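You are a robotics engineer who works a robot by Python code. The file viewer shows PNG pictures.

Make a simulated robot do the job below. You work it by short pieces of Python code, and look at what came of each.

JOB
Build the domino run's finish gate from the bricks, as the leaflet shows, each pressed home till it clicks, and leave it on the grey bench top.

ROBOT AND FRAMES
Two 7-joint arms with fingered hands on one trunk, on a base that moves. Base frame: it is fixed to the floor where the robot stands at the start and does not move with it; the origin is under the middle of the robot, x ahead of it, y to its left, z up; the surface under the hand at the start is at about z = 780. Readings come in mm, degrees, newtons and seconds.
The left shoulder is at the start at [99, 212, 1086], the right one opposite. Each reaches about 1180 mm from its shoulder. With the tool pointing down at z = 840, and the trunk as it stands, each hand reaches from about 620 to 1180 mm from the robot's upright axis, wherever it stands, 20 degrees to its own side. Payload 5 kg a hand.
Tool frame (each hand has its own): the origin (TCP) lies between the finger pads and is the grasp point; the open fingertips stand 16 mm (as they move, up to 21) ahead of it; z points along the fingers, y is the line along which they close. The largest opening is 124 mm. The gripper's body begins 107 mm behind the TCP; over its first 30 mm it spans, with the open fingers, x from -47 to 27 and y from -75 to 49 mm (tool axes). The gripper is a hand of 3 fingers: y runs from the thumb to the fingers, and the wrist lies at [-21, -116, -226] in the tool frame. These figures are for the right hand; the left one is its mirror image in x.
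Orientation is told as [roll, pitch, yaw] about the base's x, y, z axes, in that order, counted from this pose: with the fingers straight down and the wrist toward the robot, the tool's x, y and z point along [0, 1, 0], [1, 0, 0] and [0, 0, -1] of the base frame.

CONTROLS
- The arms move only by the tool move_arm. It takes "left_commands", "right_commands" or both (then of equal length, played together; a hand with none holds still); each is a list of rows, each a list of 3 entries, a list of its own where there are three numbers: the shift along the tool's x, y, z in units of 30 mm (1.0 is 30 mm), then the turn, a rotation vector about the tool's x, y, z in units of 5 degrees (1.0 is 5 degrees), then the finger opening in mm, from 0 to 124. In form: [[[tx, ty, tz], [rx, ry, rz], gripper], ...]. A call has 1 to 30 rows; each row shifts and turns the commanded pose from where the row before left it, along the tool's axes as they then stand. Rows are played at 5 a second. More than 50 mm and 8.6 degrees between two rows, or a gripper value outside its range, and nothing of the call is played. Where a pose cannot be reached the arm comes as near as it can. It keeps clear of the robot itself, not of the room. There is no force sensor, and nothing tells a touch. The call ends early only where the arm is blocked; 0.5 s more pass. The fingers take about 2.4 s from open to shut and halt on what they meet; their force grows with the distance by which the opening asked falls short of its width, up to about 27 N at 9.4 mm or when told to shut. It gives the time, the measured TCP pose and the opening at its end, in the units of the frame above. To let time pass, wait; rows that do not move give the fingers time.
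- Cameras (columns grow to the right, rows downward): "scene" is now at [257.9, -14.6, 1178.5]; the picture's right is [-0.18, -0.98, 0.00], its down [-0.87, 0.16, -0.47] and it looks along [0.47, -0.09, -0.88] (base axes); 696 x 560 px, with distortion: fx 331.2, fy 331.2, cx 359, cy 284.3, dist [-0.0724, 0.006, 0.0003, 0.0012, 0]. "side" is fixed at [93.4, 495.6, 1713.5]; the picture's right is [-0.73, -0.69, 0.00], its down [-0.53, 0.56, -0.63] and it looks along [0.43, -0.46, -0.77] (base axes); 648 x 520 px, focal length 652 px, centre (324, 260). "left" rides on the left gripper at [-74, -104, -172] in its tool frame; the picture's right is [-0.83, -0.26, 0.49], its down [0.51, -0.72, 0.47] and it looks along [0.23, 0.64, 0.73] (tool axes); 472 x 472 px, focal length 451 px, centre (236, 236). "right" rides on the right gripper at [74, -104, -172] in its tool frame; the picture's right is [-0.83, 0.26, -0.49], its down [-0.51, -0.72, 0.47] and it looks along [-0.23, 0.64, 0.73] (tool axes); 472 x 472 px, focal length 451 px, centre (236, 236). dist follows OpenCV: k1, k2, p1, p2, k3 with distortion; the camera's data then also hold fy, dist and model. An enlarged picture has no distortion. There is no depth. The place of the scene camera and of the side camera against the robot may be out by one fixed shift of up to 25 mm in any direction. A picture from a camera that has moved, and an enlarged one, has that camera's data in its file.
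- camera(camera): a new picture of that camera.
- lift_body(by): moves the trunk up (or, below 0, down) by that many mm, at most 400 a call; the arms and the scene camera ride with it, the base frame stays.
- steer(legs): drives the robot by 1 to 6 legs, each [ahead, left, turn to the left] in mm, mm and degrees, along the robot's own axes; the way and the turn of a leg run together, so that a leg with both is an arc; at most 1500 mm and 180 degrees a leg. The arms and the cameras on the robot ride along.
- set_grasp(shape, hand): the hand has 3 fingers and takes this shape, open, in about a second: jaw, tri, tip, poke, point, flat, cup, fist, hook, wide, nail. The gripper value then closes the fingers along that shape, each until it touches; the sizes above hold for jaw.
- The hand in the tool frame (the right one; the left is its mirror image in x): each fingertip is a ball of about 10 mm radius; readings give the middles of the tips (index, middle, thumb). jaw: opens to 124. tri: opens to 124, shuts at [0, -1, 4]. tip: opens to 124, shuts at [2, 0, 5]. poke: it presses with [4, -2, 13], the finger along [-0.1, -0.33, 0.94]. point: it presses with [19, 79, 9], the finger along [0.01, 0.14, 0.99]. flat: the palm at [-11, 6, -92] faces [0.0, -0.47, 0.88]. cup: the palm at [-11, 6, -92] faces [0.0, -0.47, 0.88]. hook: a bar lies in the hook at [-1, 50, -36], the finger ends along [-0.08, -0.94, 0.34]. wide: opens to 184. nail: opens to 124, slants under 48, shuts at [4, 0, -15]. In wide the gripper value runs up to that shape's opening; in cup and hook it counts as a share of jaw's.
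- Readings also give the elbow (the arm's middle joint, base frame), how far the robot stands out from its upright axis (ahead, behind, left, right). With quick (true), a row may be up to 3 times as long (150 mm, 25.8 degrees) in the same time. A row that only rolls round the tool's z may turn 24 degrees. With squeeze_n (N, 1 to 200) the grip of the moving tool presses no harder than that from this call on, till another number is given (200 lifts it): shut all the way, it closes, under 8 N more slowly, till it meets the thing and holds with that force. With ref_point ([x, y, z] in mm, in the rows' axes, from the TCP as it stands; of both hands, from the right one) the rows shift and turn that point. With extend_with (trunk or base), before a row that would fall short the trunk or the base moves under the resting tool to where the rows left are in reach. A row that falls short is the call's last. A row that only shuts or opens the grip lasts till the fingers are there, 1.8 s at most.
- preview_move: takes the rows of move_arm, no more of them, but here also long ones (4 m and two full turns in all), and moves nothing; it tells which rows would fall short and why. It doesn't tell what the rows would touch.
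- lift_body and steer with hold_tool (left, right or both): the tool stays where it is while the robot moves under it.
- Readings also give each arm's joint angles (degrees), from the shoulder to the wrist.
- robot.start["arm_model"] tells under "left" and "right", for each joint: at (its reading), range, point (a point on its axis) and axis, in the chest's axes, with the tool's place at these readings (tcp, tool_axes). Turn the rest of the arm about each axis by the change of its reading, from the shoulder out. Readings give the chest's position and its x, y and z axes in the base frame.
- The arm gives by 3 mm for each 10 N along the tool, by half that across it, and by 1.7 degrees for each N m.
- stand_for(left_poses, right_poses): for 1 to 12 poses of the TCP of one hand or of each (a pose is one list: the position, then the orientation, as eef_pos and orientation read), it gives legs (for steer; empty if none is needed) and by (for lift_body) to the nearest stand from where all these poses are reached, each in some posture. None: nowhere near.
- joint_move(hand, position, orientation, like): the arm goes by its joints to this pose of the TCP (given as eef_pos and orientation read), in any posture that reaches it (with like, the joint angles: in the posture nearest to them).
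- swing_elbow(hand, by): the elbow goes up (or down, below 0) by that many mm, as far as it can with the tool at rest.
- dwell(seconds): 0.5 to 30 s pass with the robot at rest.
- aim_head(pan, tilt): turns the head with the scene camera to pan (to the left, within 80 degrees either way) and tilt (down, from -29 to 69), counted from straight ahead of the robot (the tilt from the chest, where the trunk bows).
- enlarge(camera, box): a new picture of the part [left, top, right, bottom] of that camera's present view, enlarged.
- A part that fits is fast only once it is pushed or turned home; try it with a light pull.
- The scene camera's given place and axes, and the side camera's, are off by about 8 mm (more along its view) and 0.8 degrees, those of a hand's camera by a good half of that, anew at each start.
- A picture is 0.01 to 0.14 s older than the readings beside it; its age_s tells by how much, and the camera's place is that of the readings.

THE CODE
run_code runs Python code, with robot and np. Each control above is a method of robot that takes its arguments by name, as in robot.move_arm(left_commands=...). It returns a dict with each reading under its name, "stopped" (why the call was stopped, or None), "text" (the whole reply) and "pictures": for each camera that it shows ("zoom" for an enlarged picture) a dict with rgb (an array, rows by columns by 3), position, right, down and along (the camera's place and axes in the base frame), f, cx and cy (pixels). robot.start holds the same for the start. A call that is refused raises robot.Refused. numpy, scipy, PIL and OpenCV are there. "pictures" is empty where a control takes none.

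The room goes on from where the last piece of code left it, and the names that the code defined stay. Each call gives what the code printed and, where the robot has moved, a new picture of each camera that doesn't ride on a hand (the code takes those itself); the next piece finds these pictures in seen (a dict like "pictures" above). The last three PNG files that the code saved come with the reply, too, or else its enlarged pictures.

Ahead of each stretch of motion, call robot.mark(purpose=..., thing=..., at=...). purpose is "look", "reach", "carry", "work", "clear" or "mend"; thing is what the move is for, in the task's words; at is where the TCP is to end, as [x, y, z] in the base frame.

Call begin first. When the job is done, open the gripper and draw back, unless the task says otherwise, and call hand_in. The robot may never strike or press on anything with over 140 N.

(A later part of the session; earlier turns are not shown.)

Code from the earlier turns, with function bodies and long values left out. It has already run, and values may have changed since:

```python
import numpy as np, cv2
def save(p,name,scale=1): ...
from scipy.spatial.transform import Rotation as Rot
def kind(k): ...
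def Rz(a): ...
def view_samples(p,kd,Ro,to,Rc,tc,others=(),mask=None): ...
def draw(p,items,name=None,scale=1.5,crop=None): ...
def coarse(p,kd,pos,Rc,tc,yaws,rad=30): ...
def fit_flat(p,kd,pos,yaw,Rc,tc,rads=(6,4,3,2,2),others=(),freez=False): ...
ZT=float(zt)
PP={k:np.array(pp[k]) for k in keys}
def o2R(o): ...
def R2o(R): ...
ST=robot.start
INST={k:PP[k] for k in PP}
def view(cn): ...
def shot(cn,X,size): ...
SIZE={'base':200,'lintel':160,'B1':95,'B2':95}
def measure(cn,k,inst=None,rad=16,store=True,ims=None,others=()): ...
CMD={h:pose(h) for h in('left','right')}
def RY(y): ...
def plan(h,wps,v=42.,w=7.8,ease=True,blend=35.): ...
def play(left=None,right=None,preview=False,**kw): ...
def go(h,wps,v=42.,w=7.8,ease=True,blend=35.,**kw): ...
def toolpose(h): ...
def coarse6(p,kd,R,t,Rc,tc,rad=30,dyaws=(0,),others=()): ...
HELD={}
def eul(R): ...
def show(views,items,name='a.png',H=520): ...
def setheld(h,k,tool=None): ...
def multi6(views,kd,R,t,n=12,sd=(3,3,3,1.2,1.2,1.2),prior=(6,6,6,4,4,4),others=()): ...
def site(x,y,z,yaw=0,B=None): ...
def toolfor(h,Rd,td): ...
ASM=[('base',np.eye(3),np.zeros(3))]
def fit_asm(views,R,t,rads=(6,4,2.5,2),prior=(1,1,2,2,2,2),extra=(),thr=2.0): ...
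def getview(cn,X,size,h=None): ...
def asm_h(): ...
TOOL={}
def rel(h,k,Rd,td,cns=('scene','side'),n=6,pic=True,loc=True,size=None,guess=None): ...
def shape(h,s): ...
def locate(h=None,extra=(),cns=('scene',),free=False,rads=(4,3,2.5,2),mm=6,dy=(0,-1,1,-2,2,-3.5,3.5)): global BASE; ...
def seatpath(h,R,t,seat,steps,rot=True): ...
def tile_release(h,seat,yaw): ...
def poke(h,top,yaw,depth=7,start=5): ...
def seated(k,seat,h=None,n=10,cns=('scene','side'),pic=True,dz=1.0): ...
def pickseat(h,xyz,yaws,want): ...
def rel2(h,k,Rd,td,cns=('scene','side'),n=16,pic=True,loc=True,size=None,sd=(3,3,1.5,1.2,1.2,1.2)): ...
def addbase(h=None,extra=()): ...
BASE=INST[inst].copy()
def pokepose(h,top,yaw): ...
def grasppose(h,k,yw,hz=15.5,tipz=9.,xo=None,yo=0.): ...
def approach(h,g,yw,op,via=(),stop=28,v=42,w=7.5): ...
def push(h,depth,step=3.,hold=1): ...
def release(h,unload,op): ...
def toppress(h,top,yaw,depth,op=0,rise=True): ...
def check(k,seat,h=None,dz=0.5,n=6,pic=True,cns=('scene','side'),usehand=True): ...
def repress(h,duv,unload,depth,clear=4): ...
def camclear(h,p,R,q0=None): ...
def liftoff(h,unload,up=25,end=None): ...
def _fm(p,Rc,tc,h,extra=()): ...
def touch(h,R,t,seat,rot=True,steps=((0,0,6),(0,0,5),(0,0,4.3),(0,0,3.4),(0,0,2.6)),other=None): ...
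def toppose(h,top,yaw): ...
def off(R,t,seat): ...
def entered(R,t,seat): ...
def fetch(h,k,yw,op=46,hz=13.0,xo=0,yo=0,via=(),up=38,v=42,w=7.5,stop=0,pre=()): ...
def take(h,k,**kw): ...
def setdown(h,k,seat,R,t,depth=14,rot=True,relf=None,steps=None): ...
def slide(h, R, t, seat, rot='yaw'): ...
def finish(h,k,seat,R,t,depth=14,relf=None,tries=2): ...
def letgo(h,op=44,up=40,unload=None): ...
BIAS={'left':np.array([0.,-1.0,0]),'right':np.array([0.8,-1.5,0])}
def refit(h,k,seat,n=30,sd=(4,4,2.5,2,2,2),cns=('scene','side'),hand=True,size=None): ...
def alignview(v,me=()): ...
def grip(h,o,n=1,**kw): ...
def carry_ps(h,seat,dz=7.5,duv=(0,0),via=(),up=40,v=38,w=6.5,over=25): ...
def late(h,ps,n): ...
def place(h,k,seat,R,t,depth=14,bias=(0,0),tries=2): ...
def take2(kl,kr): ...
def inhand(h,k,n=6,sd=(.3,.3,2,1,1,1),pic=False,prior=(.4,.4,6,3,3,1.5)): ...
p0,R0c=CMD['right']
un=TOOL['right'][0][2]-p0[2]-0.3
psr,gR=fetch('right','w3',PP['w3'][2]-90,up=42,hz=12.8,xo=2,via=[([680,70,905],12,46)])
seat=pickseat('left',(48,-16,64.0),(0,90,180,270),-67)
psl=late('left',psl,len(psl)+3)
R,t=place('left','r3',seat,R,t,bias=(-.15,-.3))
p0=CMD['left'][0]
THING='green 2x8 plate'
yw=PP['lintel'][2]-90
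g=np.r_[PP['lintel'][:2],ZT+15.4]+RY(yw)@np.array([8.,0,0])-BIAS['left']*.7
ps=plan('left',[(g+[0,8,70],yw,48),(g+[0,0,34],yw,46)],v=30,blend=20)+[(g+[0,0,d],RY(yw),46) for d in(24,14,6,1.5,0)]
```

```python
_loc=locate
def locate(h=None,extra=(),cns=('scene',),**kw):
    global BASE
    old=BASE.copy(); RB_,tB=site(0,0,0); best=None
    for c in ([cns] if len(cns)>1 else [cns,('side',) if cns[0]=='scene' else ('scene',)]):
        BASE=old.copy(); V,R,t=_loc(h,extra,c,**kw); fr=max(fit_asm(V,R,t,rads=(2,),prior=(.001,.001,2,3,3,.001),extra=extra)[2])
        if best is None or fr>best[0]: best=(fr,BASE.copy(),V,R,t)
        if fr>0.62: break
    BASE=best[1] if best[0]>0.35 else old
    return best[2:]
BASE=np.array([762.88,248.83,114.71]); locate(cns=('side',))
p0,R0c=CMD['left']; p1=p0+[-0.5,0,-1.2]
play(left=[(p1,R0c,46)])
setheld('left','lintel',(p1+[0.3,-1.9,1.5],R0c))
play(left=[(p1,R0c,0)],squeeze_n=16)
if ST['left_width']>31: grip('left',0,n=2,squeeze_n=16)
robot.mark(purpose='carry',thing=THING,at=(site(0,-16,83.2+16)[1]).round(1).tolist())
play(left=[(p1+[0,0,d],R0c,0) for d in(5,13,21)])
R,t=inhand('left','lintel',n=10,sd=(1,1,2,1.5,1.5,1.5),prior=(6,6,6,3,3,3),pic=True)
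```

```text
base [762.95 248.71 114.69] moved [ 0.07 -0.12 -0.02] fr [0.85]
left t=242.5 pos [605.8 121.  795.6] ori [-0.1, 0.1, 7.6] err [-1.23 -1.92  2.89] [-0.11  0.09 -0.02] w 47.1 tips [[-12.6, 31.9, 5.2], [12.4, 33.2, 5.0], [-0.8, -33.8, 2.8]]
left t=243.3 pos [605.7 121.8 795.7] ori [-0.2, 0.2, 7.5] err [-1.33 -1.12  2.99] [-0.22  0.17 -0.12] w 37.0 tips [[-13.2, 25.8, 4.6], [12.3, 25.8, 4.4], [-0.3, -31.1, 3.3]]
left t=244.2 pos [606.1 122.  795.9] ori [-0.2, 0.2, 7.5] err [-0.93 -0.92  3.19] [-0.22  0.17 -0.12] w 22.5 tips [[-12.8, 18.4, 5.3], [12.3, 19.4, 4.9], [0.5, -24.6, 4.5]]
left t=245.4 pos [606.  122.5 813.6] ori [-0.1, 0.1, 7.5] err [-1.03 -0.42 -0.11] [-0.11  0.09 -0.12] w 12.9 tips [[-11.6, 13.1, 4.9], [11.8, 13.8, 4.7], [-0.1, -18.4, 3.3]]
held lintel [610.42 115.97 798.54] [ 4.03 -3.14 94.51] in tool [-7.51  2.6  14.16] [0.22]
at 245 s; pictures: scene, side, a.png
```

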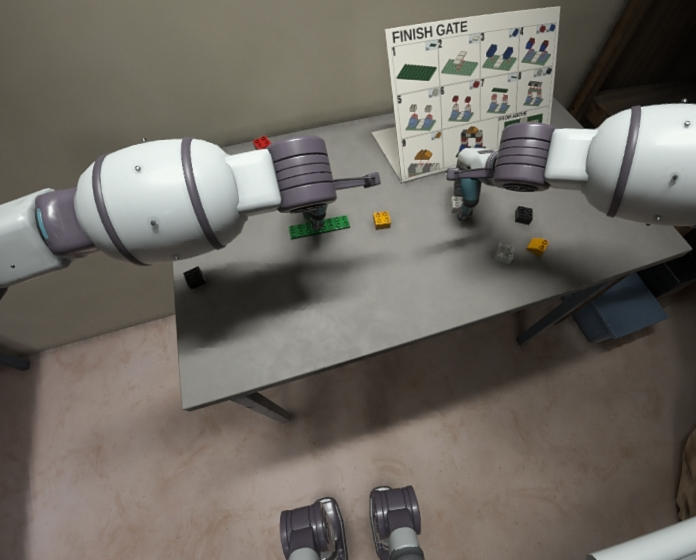

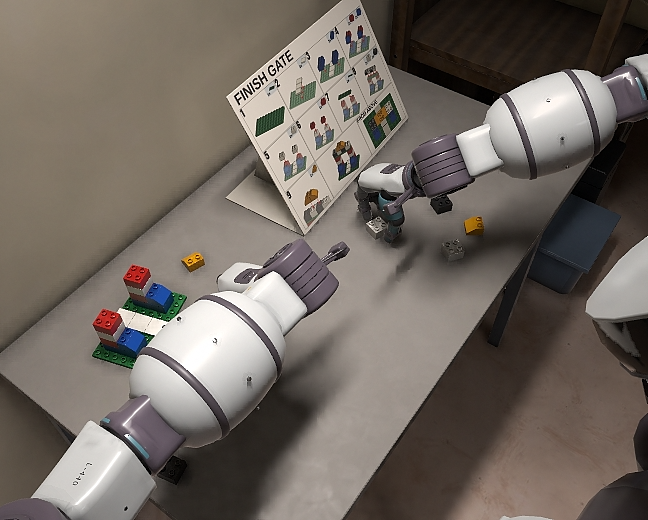

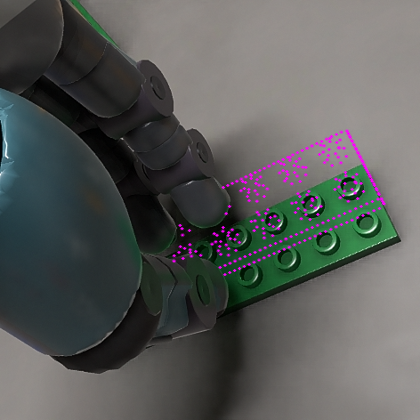

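```python
robot.mark(purpose='mend',thing=THING,at=[*PP['lintel'][:2].round(1),774])
INST['lintel2']=PP['lintel'].copy()
x=measure('scene','lintel','lintel2',rad=24,store=False); x2=measure('left','lintel','lintel2',rad=24,store=False)
PP['lintel']=x[[0,1,3]]; INST['lintel2']=PP['lintel'].copy(); print(PP['lintel'])
yw=PP['lintel'][2]-90; Rg=o2R([-14,0,yw])
g=np.r_[PP['lintel'][:2],ZT-0.8]-Rg@np.array([-3.2,-1.0,-4.3])-np.array([0.3,-1.6,0])
shape('left','nail')
ps=[(CMD['left'][0]+[0,0,2],CMD['left'][1],44)]
ps+=[(g+[0,0,d],o2R([-14*s,0,yw]),42) for d,s in((36,.3),(28,.65),(20,1),(12,1),(5,1),(1,1),(0,1))]
print(play(left=ps,preview=True))
```

```text
scene lintel score 4.7 d [-6.18  1.69 -1.33] dz -0.5 e 0.73 fr 0.62
left lintel score 3.6 d [-6.14  2.02 -1.14] dz -0.6 e 0.85 fr 0.50
[603.11 115.71  96.28]
every row is in reach
left fingertips at the last pose, as now bent (base frame): [[670.0, 122.0, 769.0], [595.0, 143.0, 822.0], [535.0, 110.0, 771.0]]
at 247 s; pictures: scene, side, 969_zoom.png, 970_zoom.png
```

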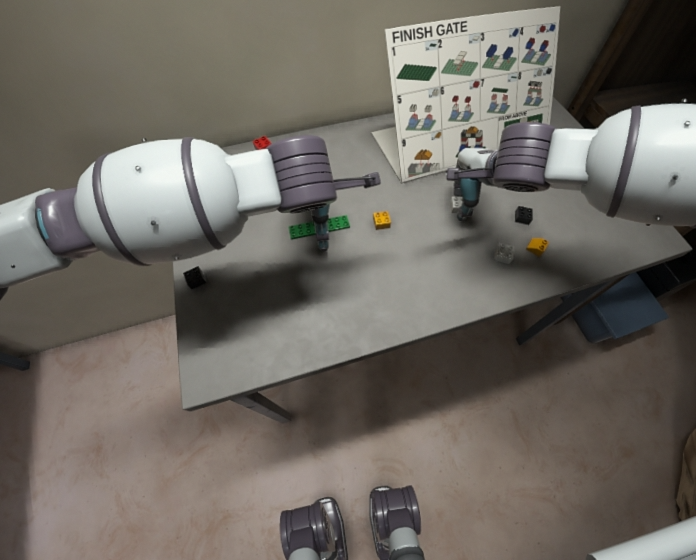

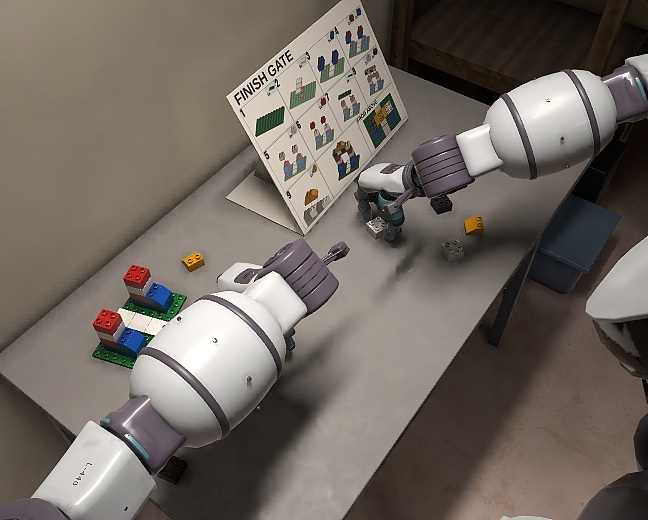

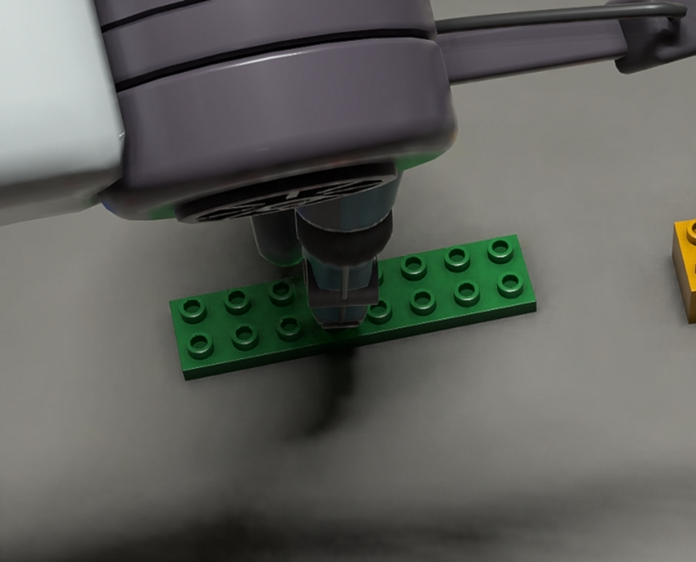

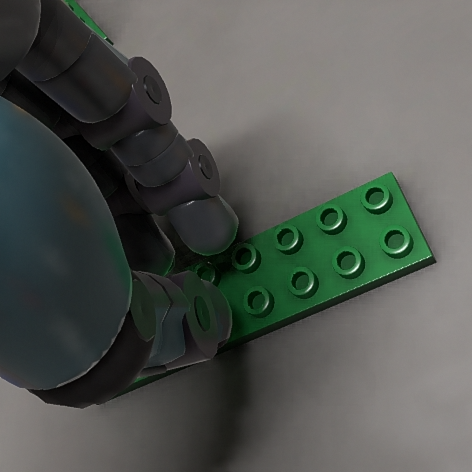

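```python
kd=kind('lintel')
for cn in('left','scene'):
    p,Rc,tc=getview(cn,np.r_[PP['lintel'][:2],ZT+5],160,'left')
    s,q,yw_=coarse(p,kd,np.r_[PP['lintel'][:2],ZT],Rc,tc,np.arange(90,100.1,.5),rad=24); x,e,fr=fit_flat(p,kd,q,yw_,Rc,tc,rads=(4,3,2,2)); print(cn,s,x,e,fr)
PP['lintel']=x[[0,1,3]]
yw=PP['lintel'][2]-90; Rg=o2R([-14,0,yw])
g=np.r_[PP['lintel'][:2],ZT-0.8]-Rg@np.array([-3.2,-1.0,-4.3])-np.array([0.3,-1.6,0]); print(g)
save(draw(p,[view_samples(p,kd,Rz(x[3]),x[:3],Rc,tc)[1][::2]],scale=1),'a.png')
```

```text
left 7.675150455693527 [604.54 116.71 778.51  93.78] 0.25614109652640454 0.9105960264900662
scene 8.676601697282898 [604.53 115.57 778.51  93.8 ] 0.2535915279215005 0.9388753056234719
[605.09 119.3  772.77]
at 249 s; pictures: a.png
```

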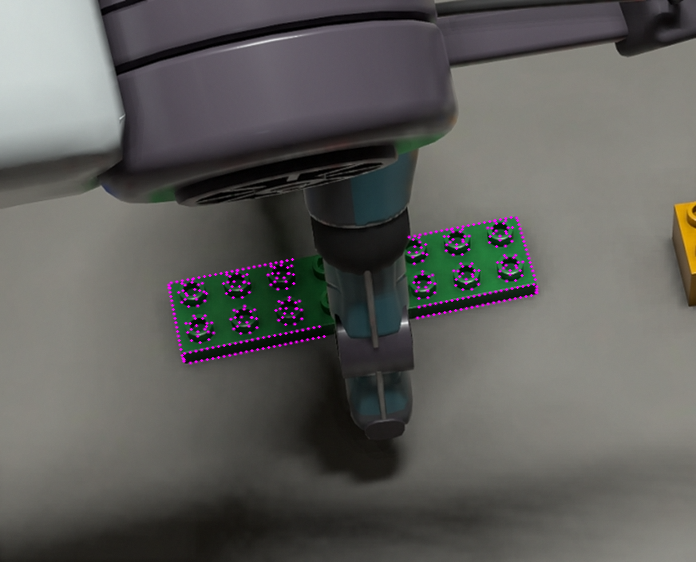

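```python
p0=CMD['left'][0]; y0=R2o(CMD['left'][1])[2]
ps=[(p0+(g+[0,0,36]-p0)*s,o2R([-14*s,0,y0+(yw-y0)*s]),42) for s in np.linspace(0,1,8)[1:]]
ps+=[(g+[0,0,d],Rg,42) for d in(29,20,12,5,1,0)]
play(left=ps); print(toolpose('left')[0]-CMD['left'][0])
save(shot('left',g+[0,0,8],110),'b.png')
```

```text
left t=253.9 pos [605.5 117.6 774.7] ori [-13.9, 0.0, 3.5] err [ 0.41 -1.7   1.93] [ 0.1   0.01 -0.3 ] w 42.7 tips [[-2.2, 31.4, -15.2], [12.7, -4.4, -57.1], [-2.2, -32.3, -15.4]]
[ 0.97 -0.39  1.67]
at 254 s; pictures: scene, side, b.png
```

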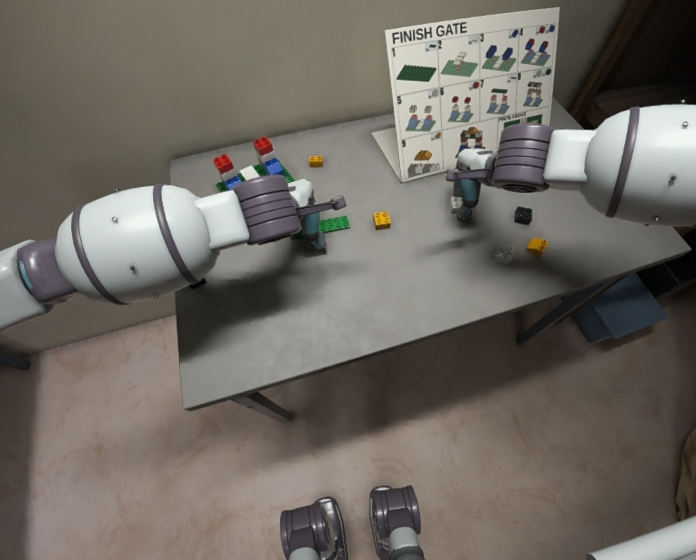

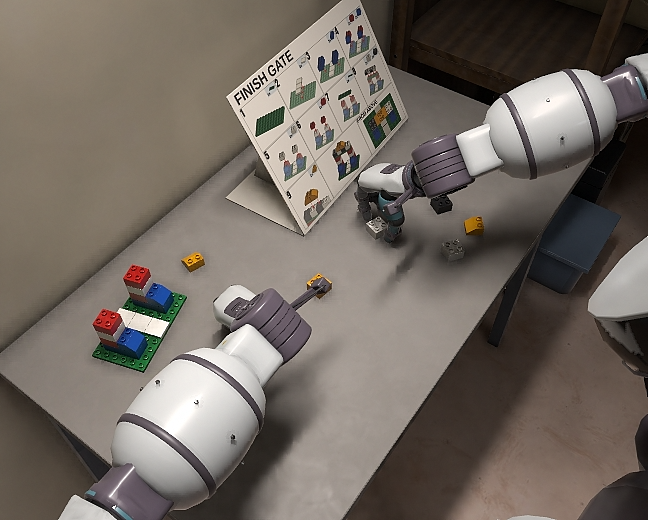

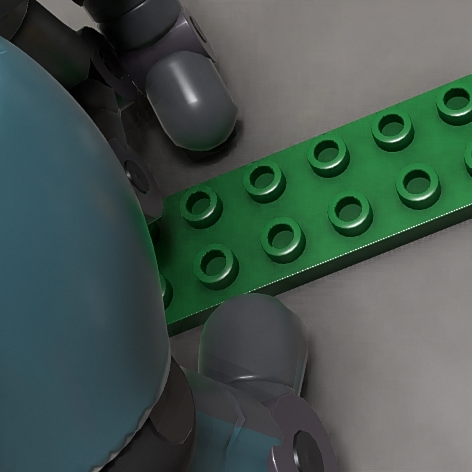

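```python
setheld('left','lintel',(CMD['left'][0]+[0.6,-1.2,1.4],CMD['left'][1]))
grip('left',0,squeeze_n=7)
if ST['left_width']>31: grip('left',0,n=2,squeeze_n=7)
robot.mark(purpose='carry',thing=THING,at=(site(0,-16,80)[1]).round(1).tolist())
p0,R0c=CMD['left']; play(left=[(p0+[0,0,d],R0c,0) for d in(6,14,22,30)])
HELD['left']=(HELD['left'][0],HELD['left'][1]+[0,0,2])
def heldfit(h,k,cns,n=24,sd=(2,5,2,1.5,1.5,1.5)):
    tp,tR=toolpose(h); R,t=tR@HELD[h][0],tp+tR@HELD[h][1]; kd=kind(k)
    V=[getview(cn,t+[0,0,5],SIZE.get(k,70),h) for cn in cns]; best=None
    for a in np.arange(-10,10.1,2):
      for dy in(-4,-2,0,2,4):
        Ra=Rz(dy)@R@Rot.from_euler('y',a,degrees=True).as_matrix(); Ra,ta,s=coarse6(V[0][0],kd,Ra,t,*V[0][1:],rad=10)
        if best is None or s>best[0]: best=(s,Ra,ta)
    R,t,info=multi6(V,kd,best[1],best[2],n=10,sd=(1.5,1.5,.7,.8,.8,1.2),prior=(8,8,8,3,3,3)); HELD[h]=(tR.T@R,tR.T@(t-tp))
    print('held',k,t,eul(R),'in tool',HELD[h][1],info['fr']); show(V,[(kd,R,t)],H=420); return R,t
R,t=heldfit('left','lintel',('left','scene'))
```

```text
left t=254.7 pos [604.5 117.4 775.5] ori [-13.9, 0.2, 3.6] err [-0.59 -1.9   2.73] [ 0.09  0.21 -0.2 ] w 31.2 tips [[-4.1, 23.0, -15.6], [12.7, -4.4, -57.1], [-3.8, -27.1, -17.3]]
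left t=255.6 pos [604.6 117.5 776. ] ori [-13.9, 0.1, 3.6] err [-0.49 -1.8   3.23] [ 0.09  0.11 -0.2 ] w 24.6 tips [[-5.2, 20.9, -14.1], [12.2, -5.2, -64.1], [-3.3, -25.0, -16.4]]
left t=256.9 pos [604.8 118.9 802.8] ori [-13.9, 0.1, 3.6] err [-0.29 -0.4   0.03] [ 0.09  0.11 -0.2 ] w 24.2 tips [[-5.2, 20.9, -14.1], [12.1, -4.1, -66.4], [-3.3, -25.0, -16.4]]
held lintel [602.3  116.23 807.6 ] [-2.82 -3.19 93.56] in tool [-4.71 -2.56 -5.13] [0.55, 0.74]
at 257 s; pictures: scene, side, a.png
```

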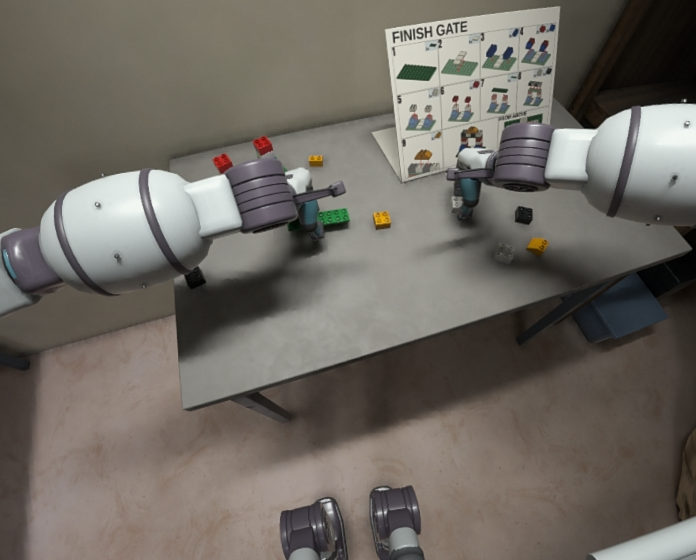

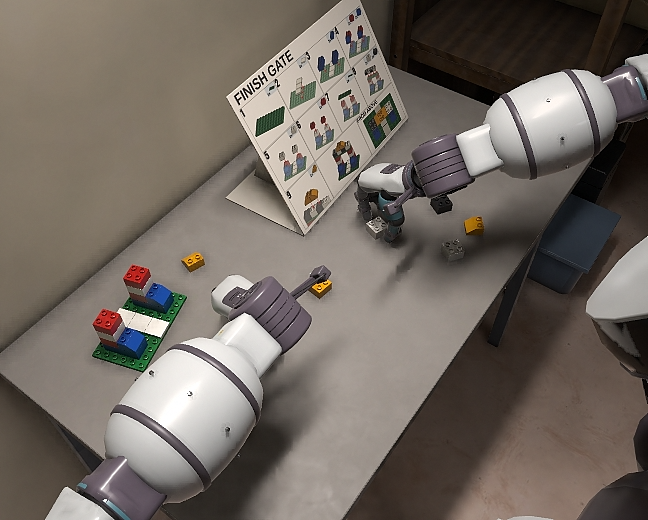

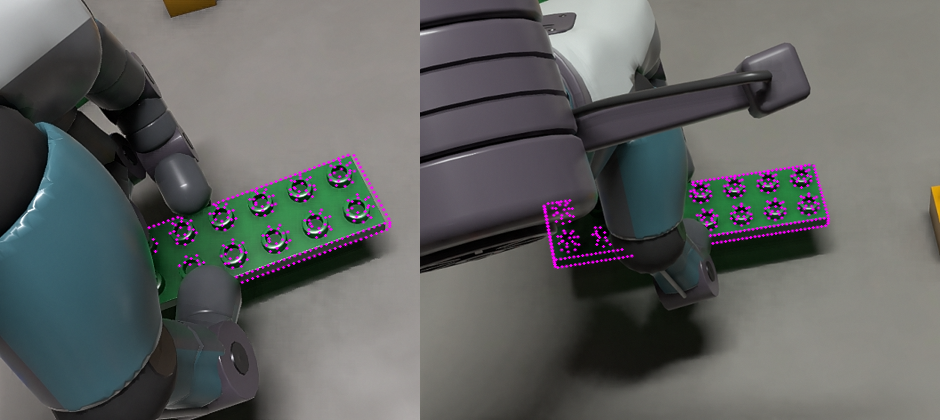

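```python
R,t=heldfit('left','lintel',('left',))
seat=pickseat('left',(0,-16,83.2),(0,180),24)
RB_,tB=site(0,0,0); p1,R1=toolfor('left',RB_@seat[0],tB+RB_@seat[1]); print(p1,R2o(R1))
ps=carry_ps('left',seat,dz=12,up=70,over=18,v=26,w=4)
print(len(ps),play(left=ps,preview=True))
```

```text
held lintel [604.07 117.24 804.45] [-3.33 -2.87 93.22] in tool [-3.09 -0.72 -2.29] [0.91]
[776.99 257.71 858.59] [-16.66   3.53  25.  ]
18 every row is in reach
left fingertips at the last pose, as now bent (base frame): [[797.0, 266.0, 884.0], [764.0, 285.0, 931.0], [755.0, 249.0, 888.0]]
at 257 s; pictures: scene, side, a.png
```

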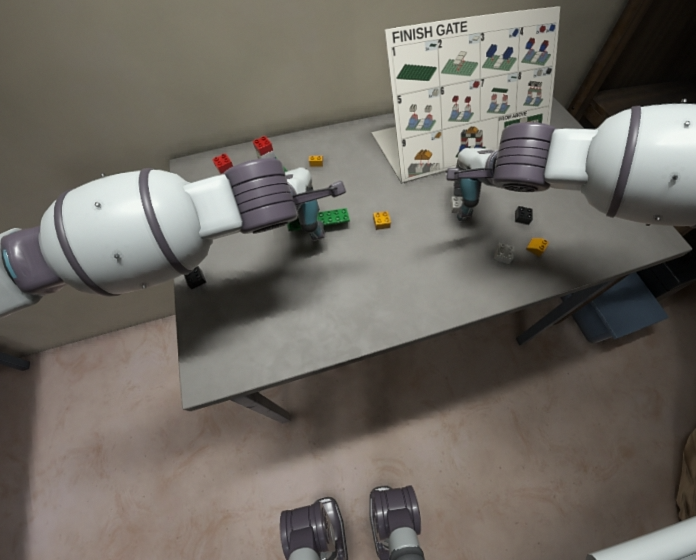

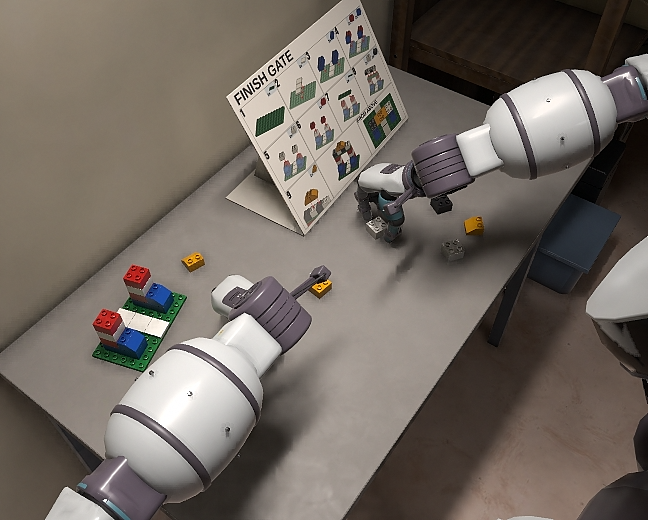

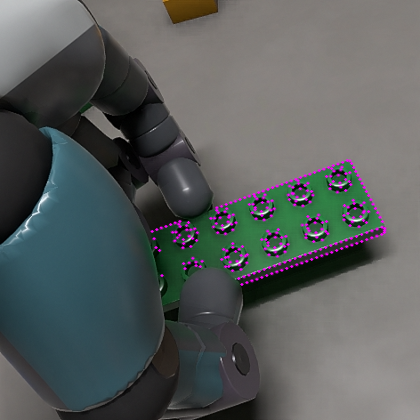

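```python
import inspect
for p in ps: print(p[0].round(1), np.round(R2o(p[1]),1), p[2])
```

```text
[605.1 119.3 816.2] [-14.    0.    3.8] 0.0
[605.1 119.3 840.6] [-14.    0.    3.8] 0.0
[607.9 121.6 861.8] [-14.    0.    3.8] 0.0
[618.8 130.4 873.8] [-14.2   0.2   5.4] 0.0
[636.6 145.  877.9] [-14.6   0.6   7.7] 0.0
[655.4 160.2 880.9] [-14.9   0.9  10. ] 0.0
[674.1 175.5 884. ] [-15.2   1.3  12.4] 0.0
[692.9 190.8 887. ] [-15.5   1.7  14.7] 0.0
[711.7 206.1 890.1] [-15.8   2.1  17. ] 0.0
[730.4 221.3 893.1] [-16.1   2.5  19.3] 0.0
[749.2 236.6 896.2] [-16.3   2.9  21.6] 0.0
[765.9 250.3 896.3] [-16.6   3.3  24. ] 0.0
[776.2 258.6 893. ] [-16.7   3.5  25. ] 0.0
[776.3 258.7 884.6] [-16.7   3.5  25. ] 0.0
[776.3 258.7 878.6] [-16.7   3.5  25. ] 0
[776.3 258.7 874.1] [-16.7   3.5  25. ] 0
[776.3 258.7 871.6] [-16.7   3.5  25. ] 0
[776.3 258.7 870.6] [-16.7   3.5  25. ] 0
at 257 s; pictures: none, as the robot has not moved
```

```python
robot.mark(purpose='carry',thing=THING,at=[777,258,858.6])
play(left=ps)
R,t=rel('left','lintel',*seat,n=14)
```

```text
left t=260.8 pos [777.1 257.  870.6] ori [-16.6, 3.7, 24.8] err [ 0.81 -1.69  0.01] [-0.02  0.18 -0.2 ] w 24.6 tips [[-5.2, 20.9, -14.1], [12.6, -3.9, -65.7], [-3.3, -25.0, -16.4]]
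base [762.98 248.91 114.7 ] moved [0.03 0.19 0.01] fr [0.76]
handcam fr [0.69] tool [777.58 257.04 869.93] [-16.53   3.75  24.81] vs cmd [ 1.29 -1.64 -0.66] [ 0.02  0.26 -0.19] corr [ 0.43 -0.06 -0.49]
OFF (u,v,z) [-0.96 -0.3  10.88] rot [ 0.07 -1.21 -0.49] in tool [-2.91 -0.54 -1.88] fr [0.91, 0.79, 0.03] sd [0.07 0.03 0.08]
at 261 s; pictures: scene, side, a.png
```

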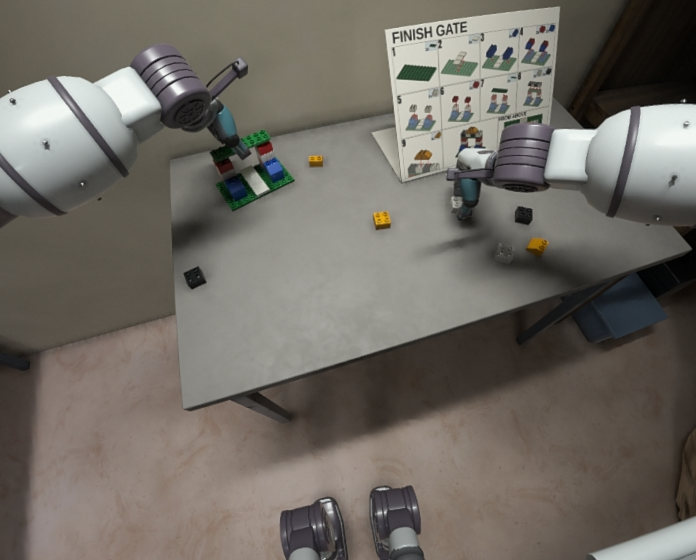

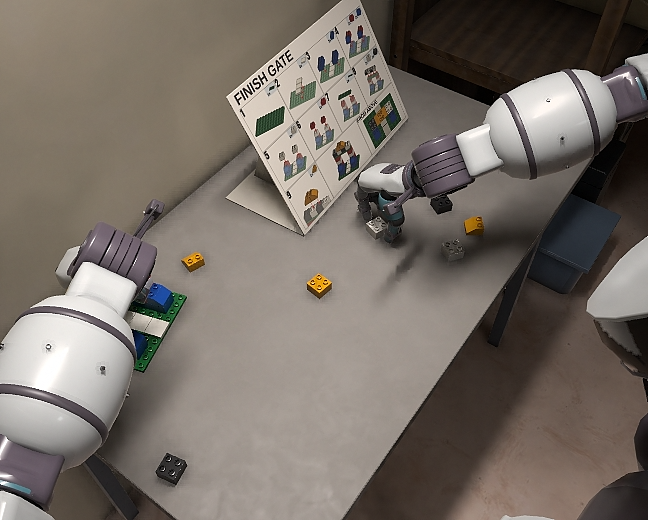

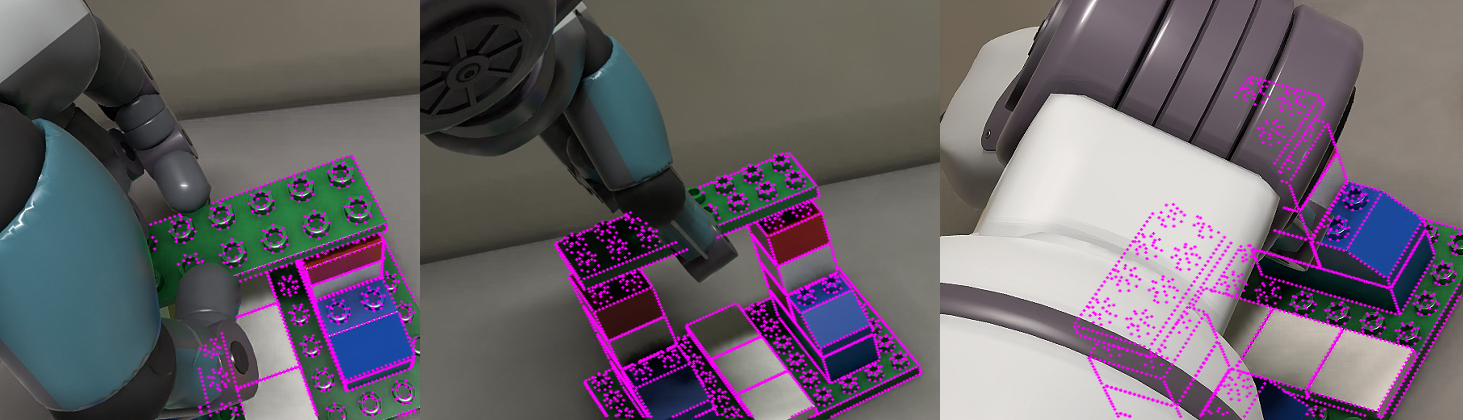

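```python
R,t=refit('left','lintel',seat,n=20,sd=(2,2,1.5,1.5,1.5,1.5),cns=('scene',),size=150)
p=shot('scene',t+[0,0,-10],170); save(p,'b.png',1.5)
```

```text
handcam fr [0.7] tool [777.58 257.05 869.92] [-16.53   3.75  24.81] vs cmd [ 1.29 -1.64 -0.67] [ 0.02  0.26 -0.19] corr [ 0.43 -0.05 -0.5 ]
OFF [-0.99 -0.2  10.98] rot [ 0.12 -1.33 -0.35] in tool [-2.97 -0.65 -1.98] {'sd': array([0.12, 0.15, 0.1 , 0.08, 0.04, 0.08]), 'fr': [0.92, 0.78], 's': array([5.49, 5.21])}
at 261 s; pictures: a.png, b.png
```

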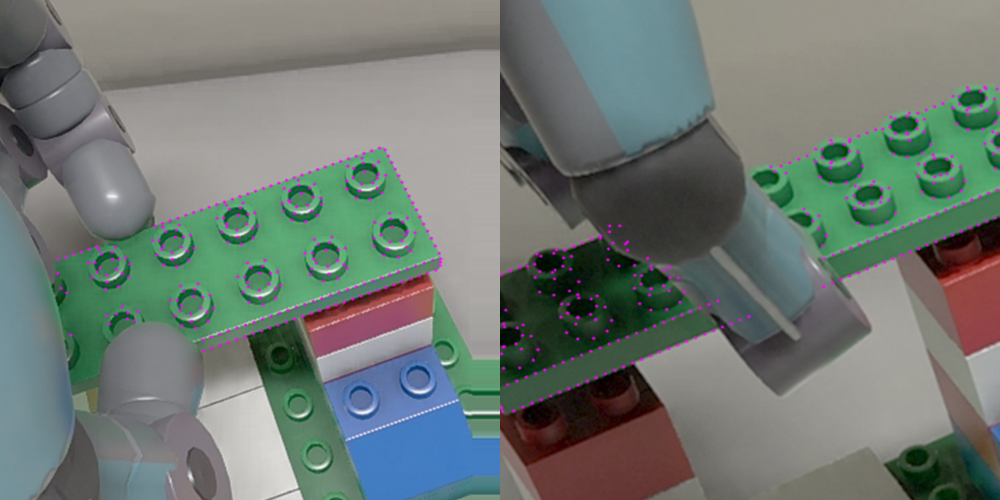

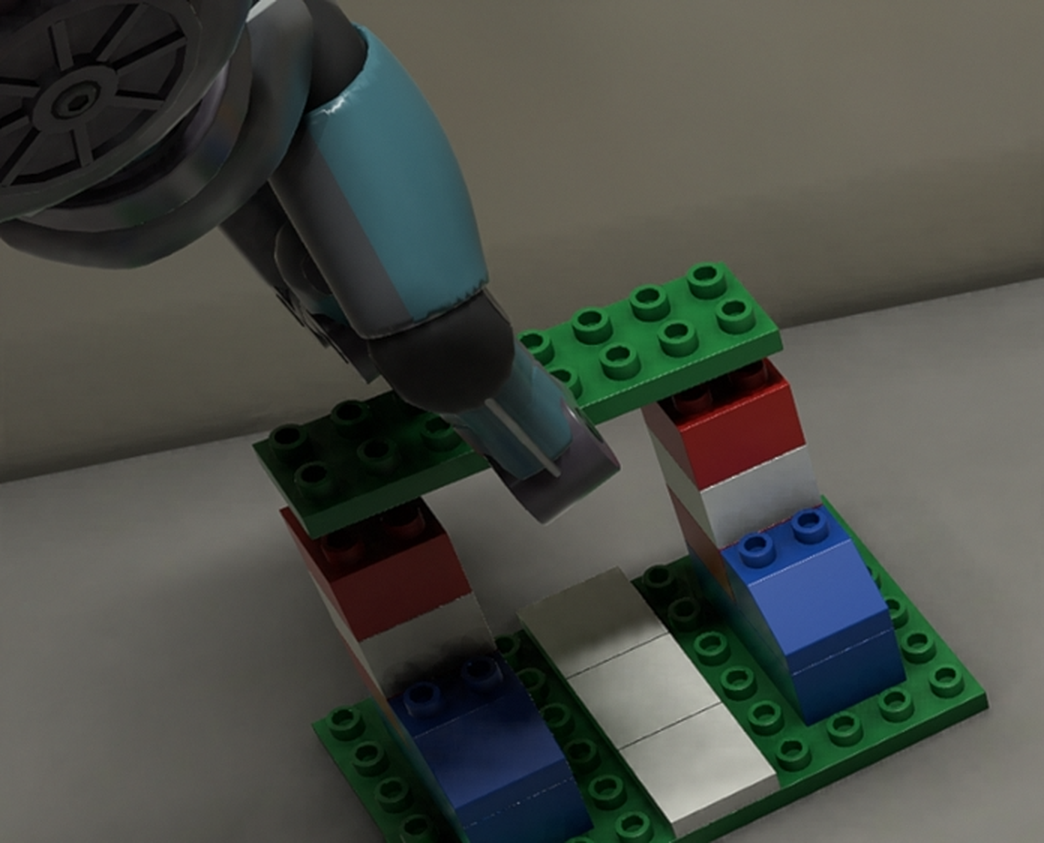

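```python
touch('left',R,t,seat,steps=[(0,0,8.5),(0,0,6.5),(0,0,5.2),(0,0,4.4),(0,0,3.6),(0,0,3.0)])
R,t=rel('left','lintel',*seat,n=8,cns=('scene',))
```

```text
left t=262.3 pos [776.7 256.2 862.8] ori [-18.1, 3.4, 25.3] err [ 0.98 -3.24  0.24] [-0.09 -0.06  0.04] w 24.8 tips [[-5.0, 21.1, -14.0], [12.6, -3.9, -65.7], [-3.3, -25.0, -16.4]]
base [763.17 248.56 114.6 ] moved [ 0.19 -0.35 -0.1 ] fr [0.77]
handcam fr [0.69] tool [777.15 257.24 862.08] [-17.99   3.35  25.21] vs cmd [ 1.43 -2.2  -0.48] [ 0.04 -0.06 -0.06] corr [ 0.34 -0.95  0.2 ]
OFF (u,v,z) [0.14 0.56 4.  ] rot [-0.35 -0.24  0.11] in tool [-2.94 -1.1  -2.81] fr [0.9, 0.78] sd [0.09 0.04 0.09]
at 262 s; pictures: scene, side, a.png
```

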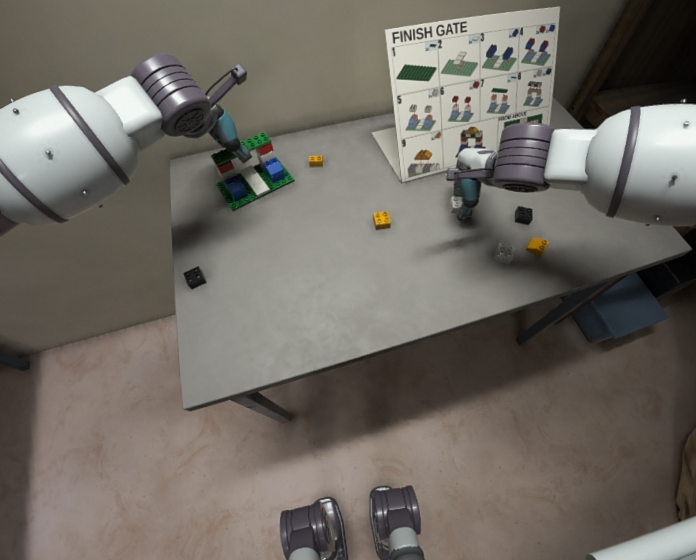

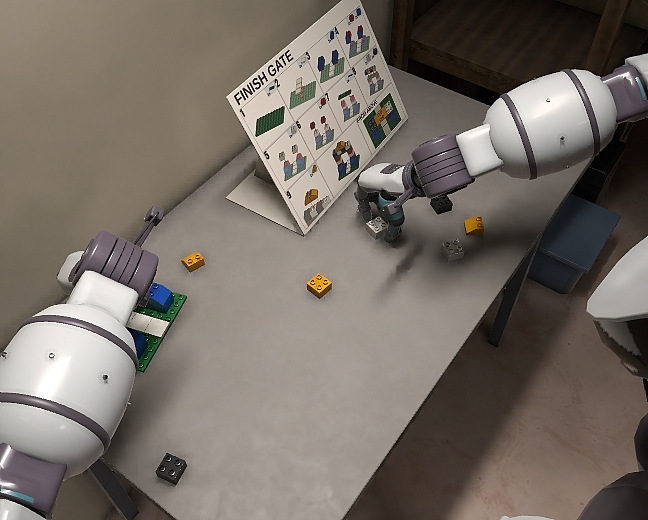

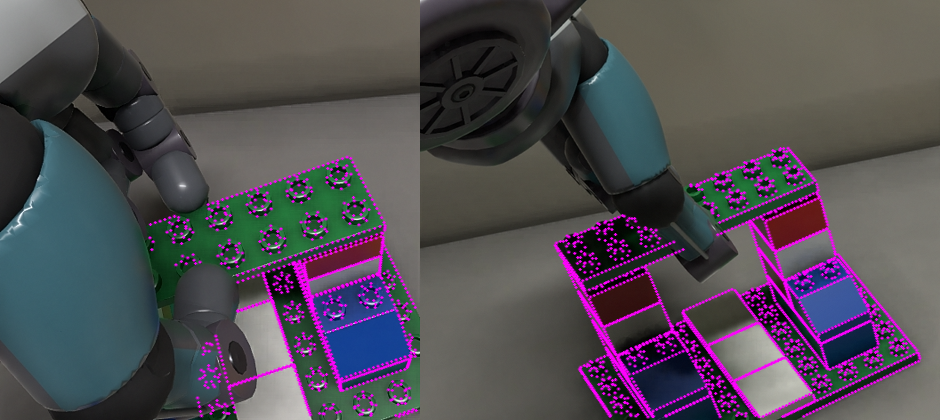

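```python
R,t=refit('left','lintel',seat,n=10,sd=(.7,.7,.5,.5,.5,.5),cns=('scene',),size=150)
slide('left',R,t,seat)
R,t=rel('left','lintel',*seat,n=8,cns=('scene',),pic=False)
R,t=refit('left','lintel',seat,n=10,sd=(.7,.7,.5,.5,.5,.5),cns=('scene',),size=150)
p=shot('scene',t+[0,0,-10],170); save(p,'b.png',1.5)
```

```text
handcam fr [0.7] tool [777.13 257.23 862.12] [-17.99   3.35  25.22] vs cmd [ 1.41 -2.21 -0.44] [ 0.04 -0.06 -0.05] corr [ 0.32 -0.96  0.24]
OFF [0.07 0.48 3.87] rot [-0.36 -0.19  0.07] in tool [-2.95 -1.   -2.64] {'sd': array([0.12, 0.15, 0.11, 0.08, 0.04, 0.09]), 'fr': [0.91, 0.8], 's': array([5.48, 5.18])}
left t=263.1 pos [776.7 256.2 862.7] ori [-18.1, 3.4, 25.3] err [ 0.51 -3.37  0.44] [-0.09 -0.06  0.1 ] w 24.7 tips [[-5.0, 21.1, -14.0], [12.6, -3.9, -65.7], [-3.3, -25.0, -16.4]]
base [763.15 248.65 114.62] moved [-0.03  0.09  0.02] fr [0.77]
handcam fr [0.7] tool [777.09 257.34 861.98] [-17.99   3.35  25.21] vs cmd [ 0.9  -2.24 -0.28] [ 0.03 -0.06  0.01] corr [ 0.28 -0.89  0.19]
OFF (u,v,z) [0.13 0.46 3.89] rot [-0.31 -0.21  0.02] in tool [-2.97 -0.99 -2.79] fr [0.91, 0.77] sd [0.09 0.04 0.09]
handcam fr [0.69] tool [777.06 257.33 862.08] [-17.99   3.34  25.21] vs cmd [ 0.87 -2.24 -0.18] [ 0.03 -0.06  0.01] corr [ 0.25 -0.9   0.29]
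OFF [0.07 0.39 3.77] rot [-0.37 -0.19  0.02] in tool [-2.96 -0.88 -2.57] {'sd': array([0.12, 0.15, 0.11, 0.08, 0.04, 0.09]), 'fr': [0.91, 0.76], 's': array([5.5 , 5.17])}
at 263 s; pictures: scene, side, a.png, b.png
```

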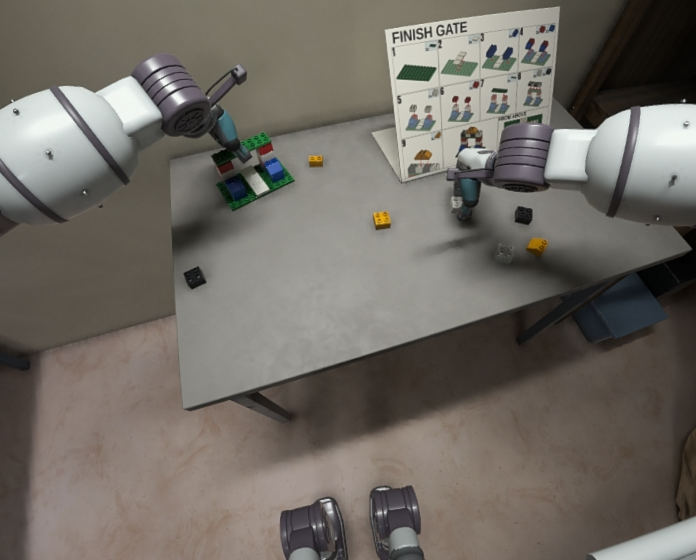

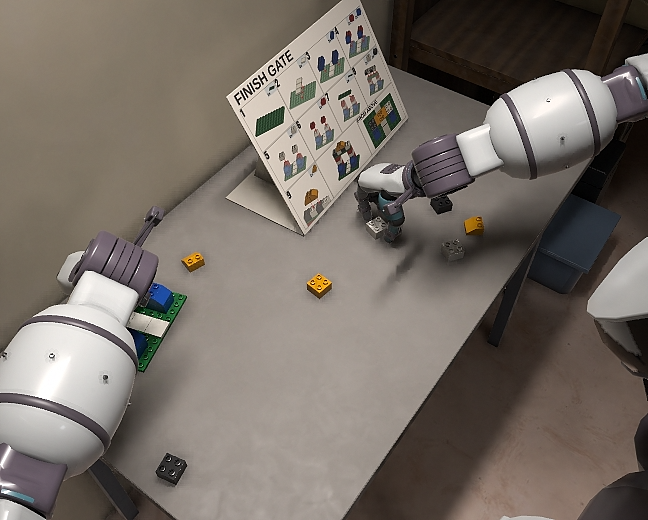

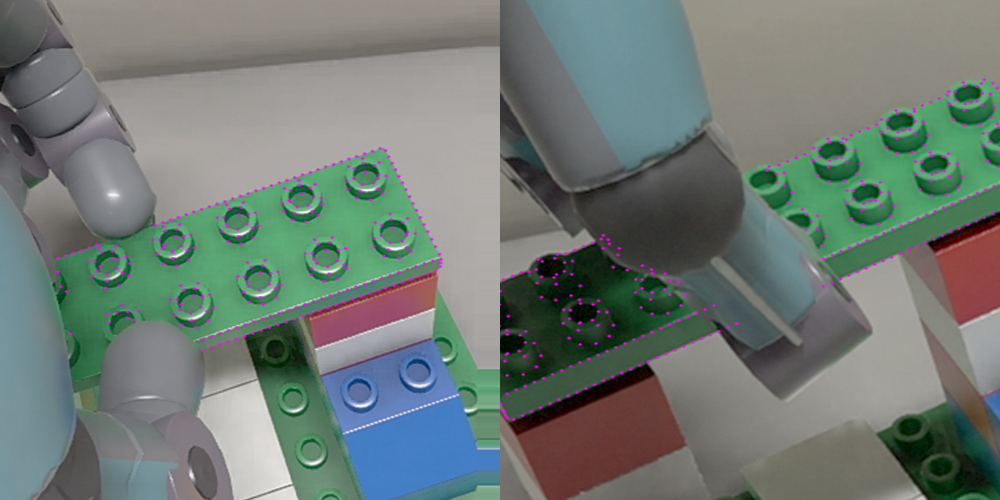

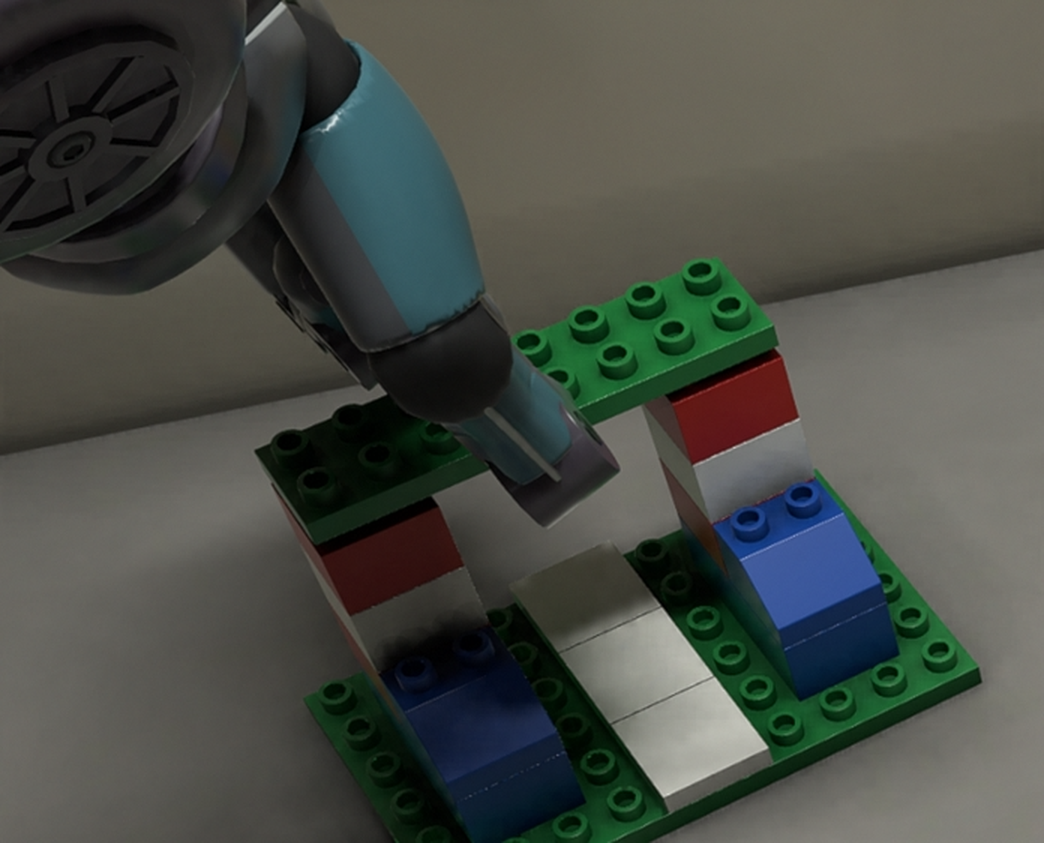

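```python
e,er=off(R,t,seat); z=e[2]
ps=seatpath('left',R,t,seat,[(0,-0.3,z+0.3),(0,-0.3,z-0.3),(0,-0.1,z-1.2),(0,0,z-2.0)],rot='yaw')
robot.mark(purpose='work',thing=THING,at=ps[-1][0].round(1).tolist()); play(left=ps)
R,t=rel('left','lintel',*seat,n=8,cns=('scene',),pic=False)
R,t=refit('left','lintel',seat,n=10,sd=(.7,.7,.5,.5,.5,.5),cns=('scene',),size=150)
p=shot('scene',t+[0,0,-10],170); save(p,'b.png',1.5)
```

```text
left t=264.1 pos [777.8 258.  862.4] ori [-18.1, 3.4, 25.3] err [ 1.23 -1.67  2.14] [-0.09 -0.06  0.12] w 24.5 tips [[-4.9, 23.1, -14.2], [12.0, -2.0, -68.8], [-2.7, -23.6, -16.9]]
base [763.63 248.61 114.47] moved [ 0.48 -0.03 -0.15] fr [0.78]
handcam fr [0.71] tool [777.23 257.15 861.38] [-18.08   3.28  25.11] vs cmd [ 0.66 -2.53  1.12] [-0.02 -0.15 -0.06] corr [ 0.25 -0.06  1.42]
OFF (u,v,z) [0.18 0.45 3.63] rot [ 0.3  -0.2   0.04] in tool [-3.08 -0.61 -3.14] fr [0.9, 0.78] sd [0.09 0.04 0.09]
handcam fr [0.71] tool [777.27 257.15 861.28] [-18.07   3.29  25.11] vs cmd [ 0.69 -2.52  1.02] [-0.02 -0.15 -0.07] corr [ 0.29 -0.05  1.33]
OFF [0.12 0.42 3.55] rot [ 0.25 -0.14 -0.04] in tool [-3.12 -0.62 -3.14] {'sd': array([0.12, 0.15, 0.11, 0.08, 0.04, 0.09]), 'fr': [0.91, 0.8], 's': array([5.51, 5.2 ])}
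at 264 s; pictures: scene, side, a.png, b.png
```

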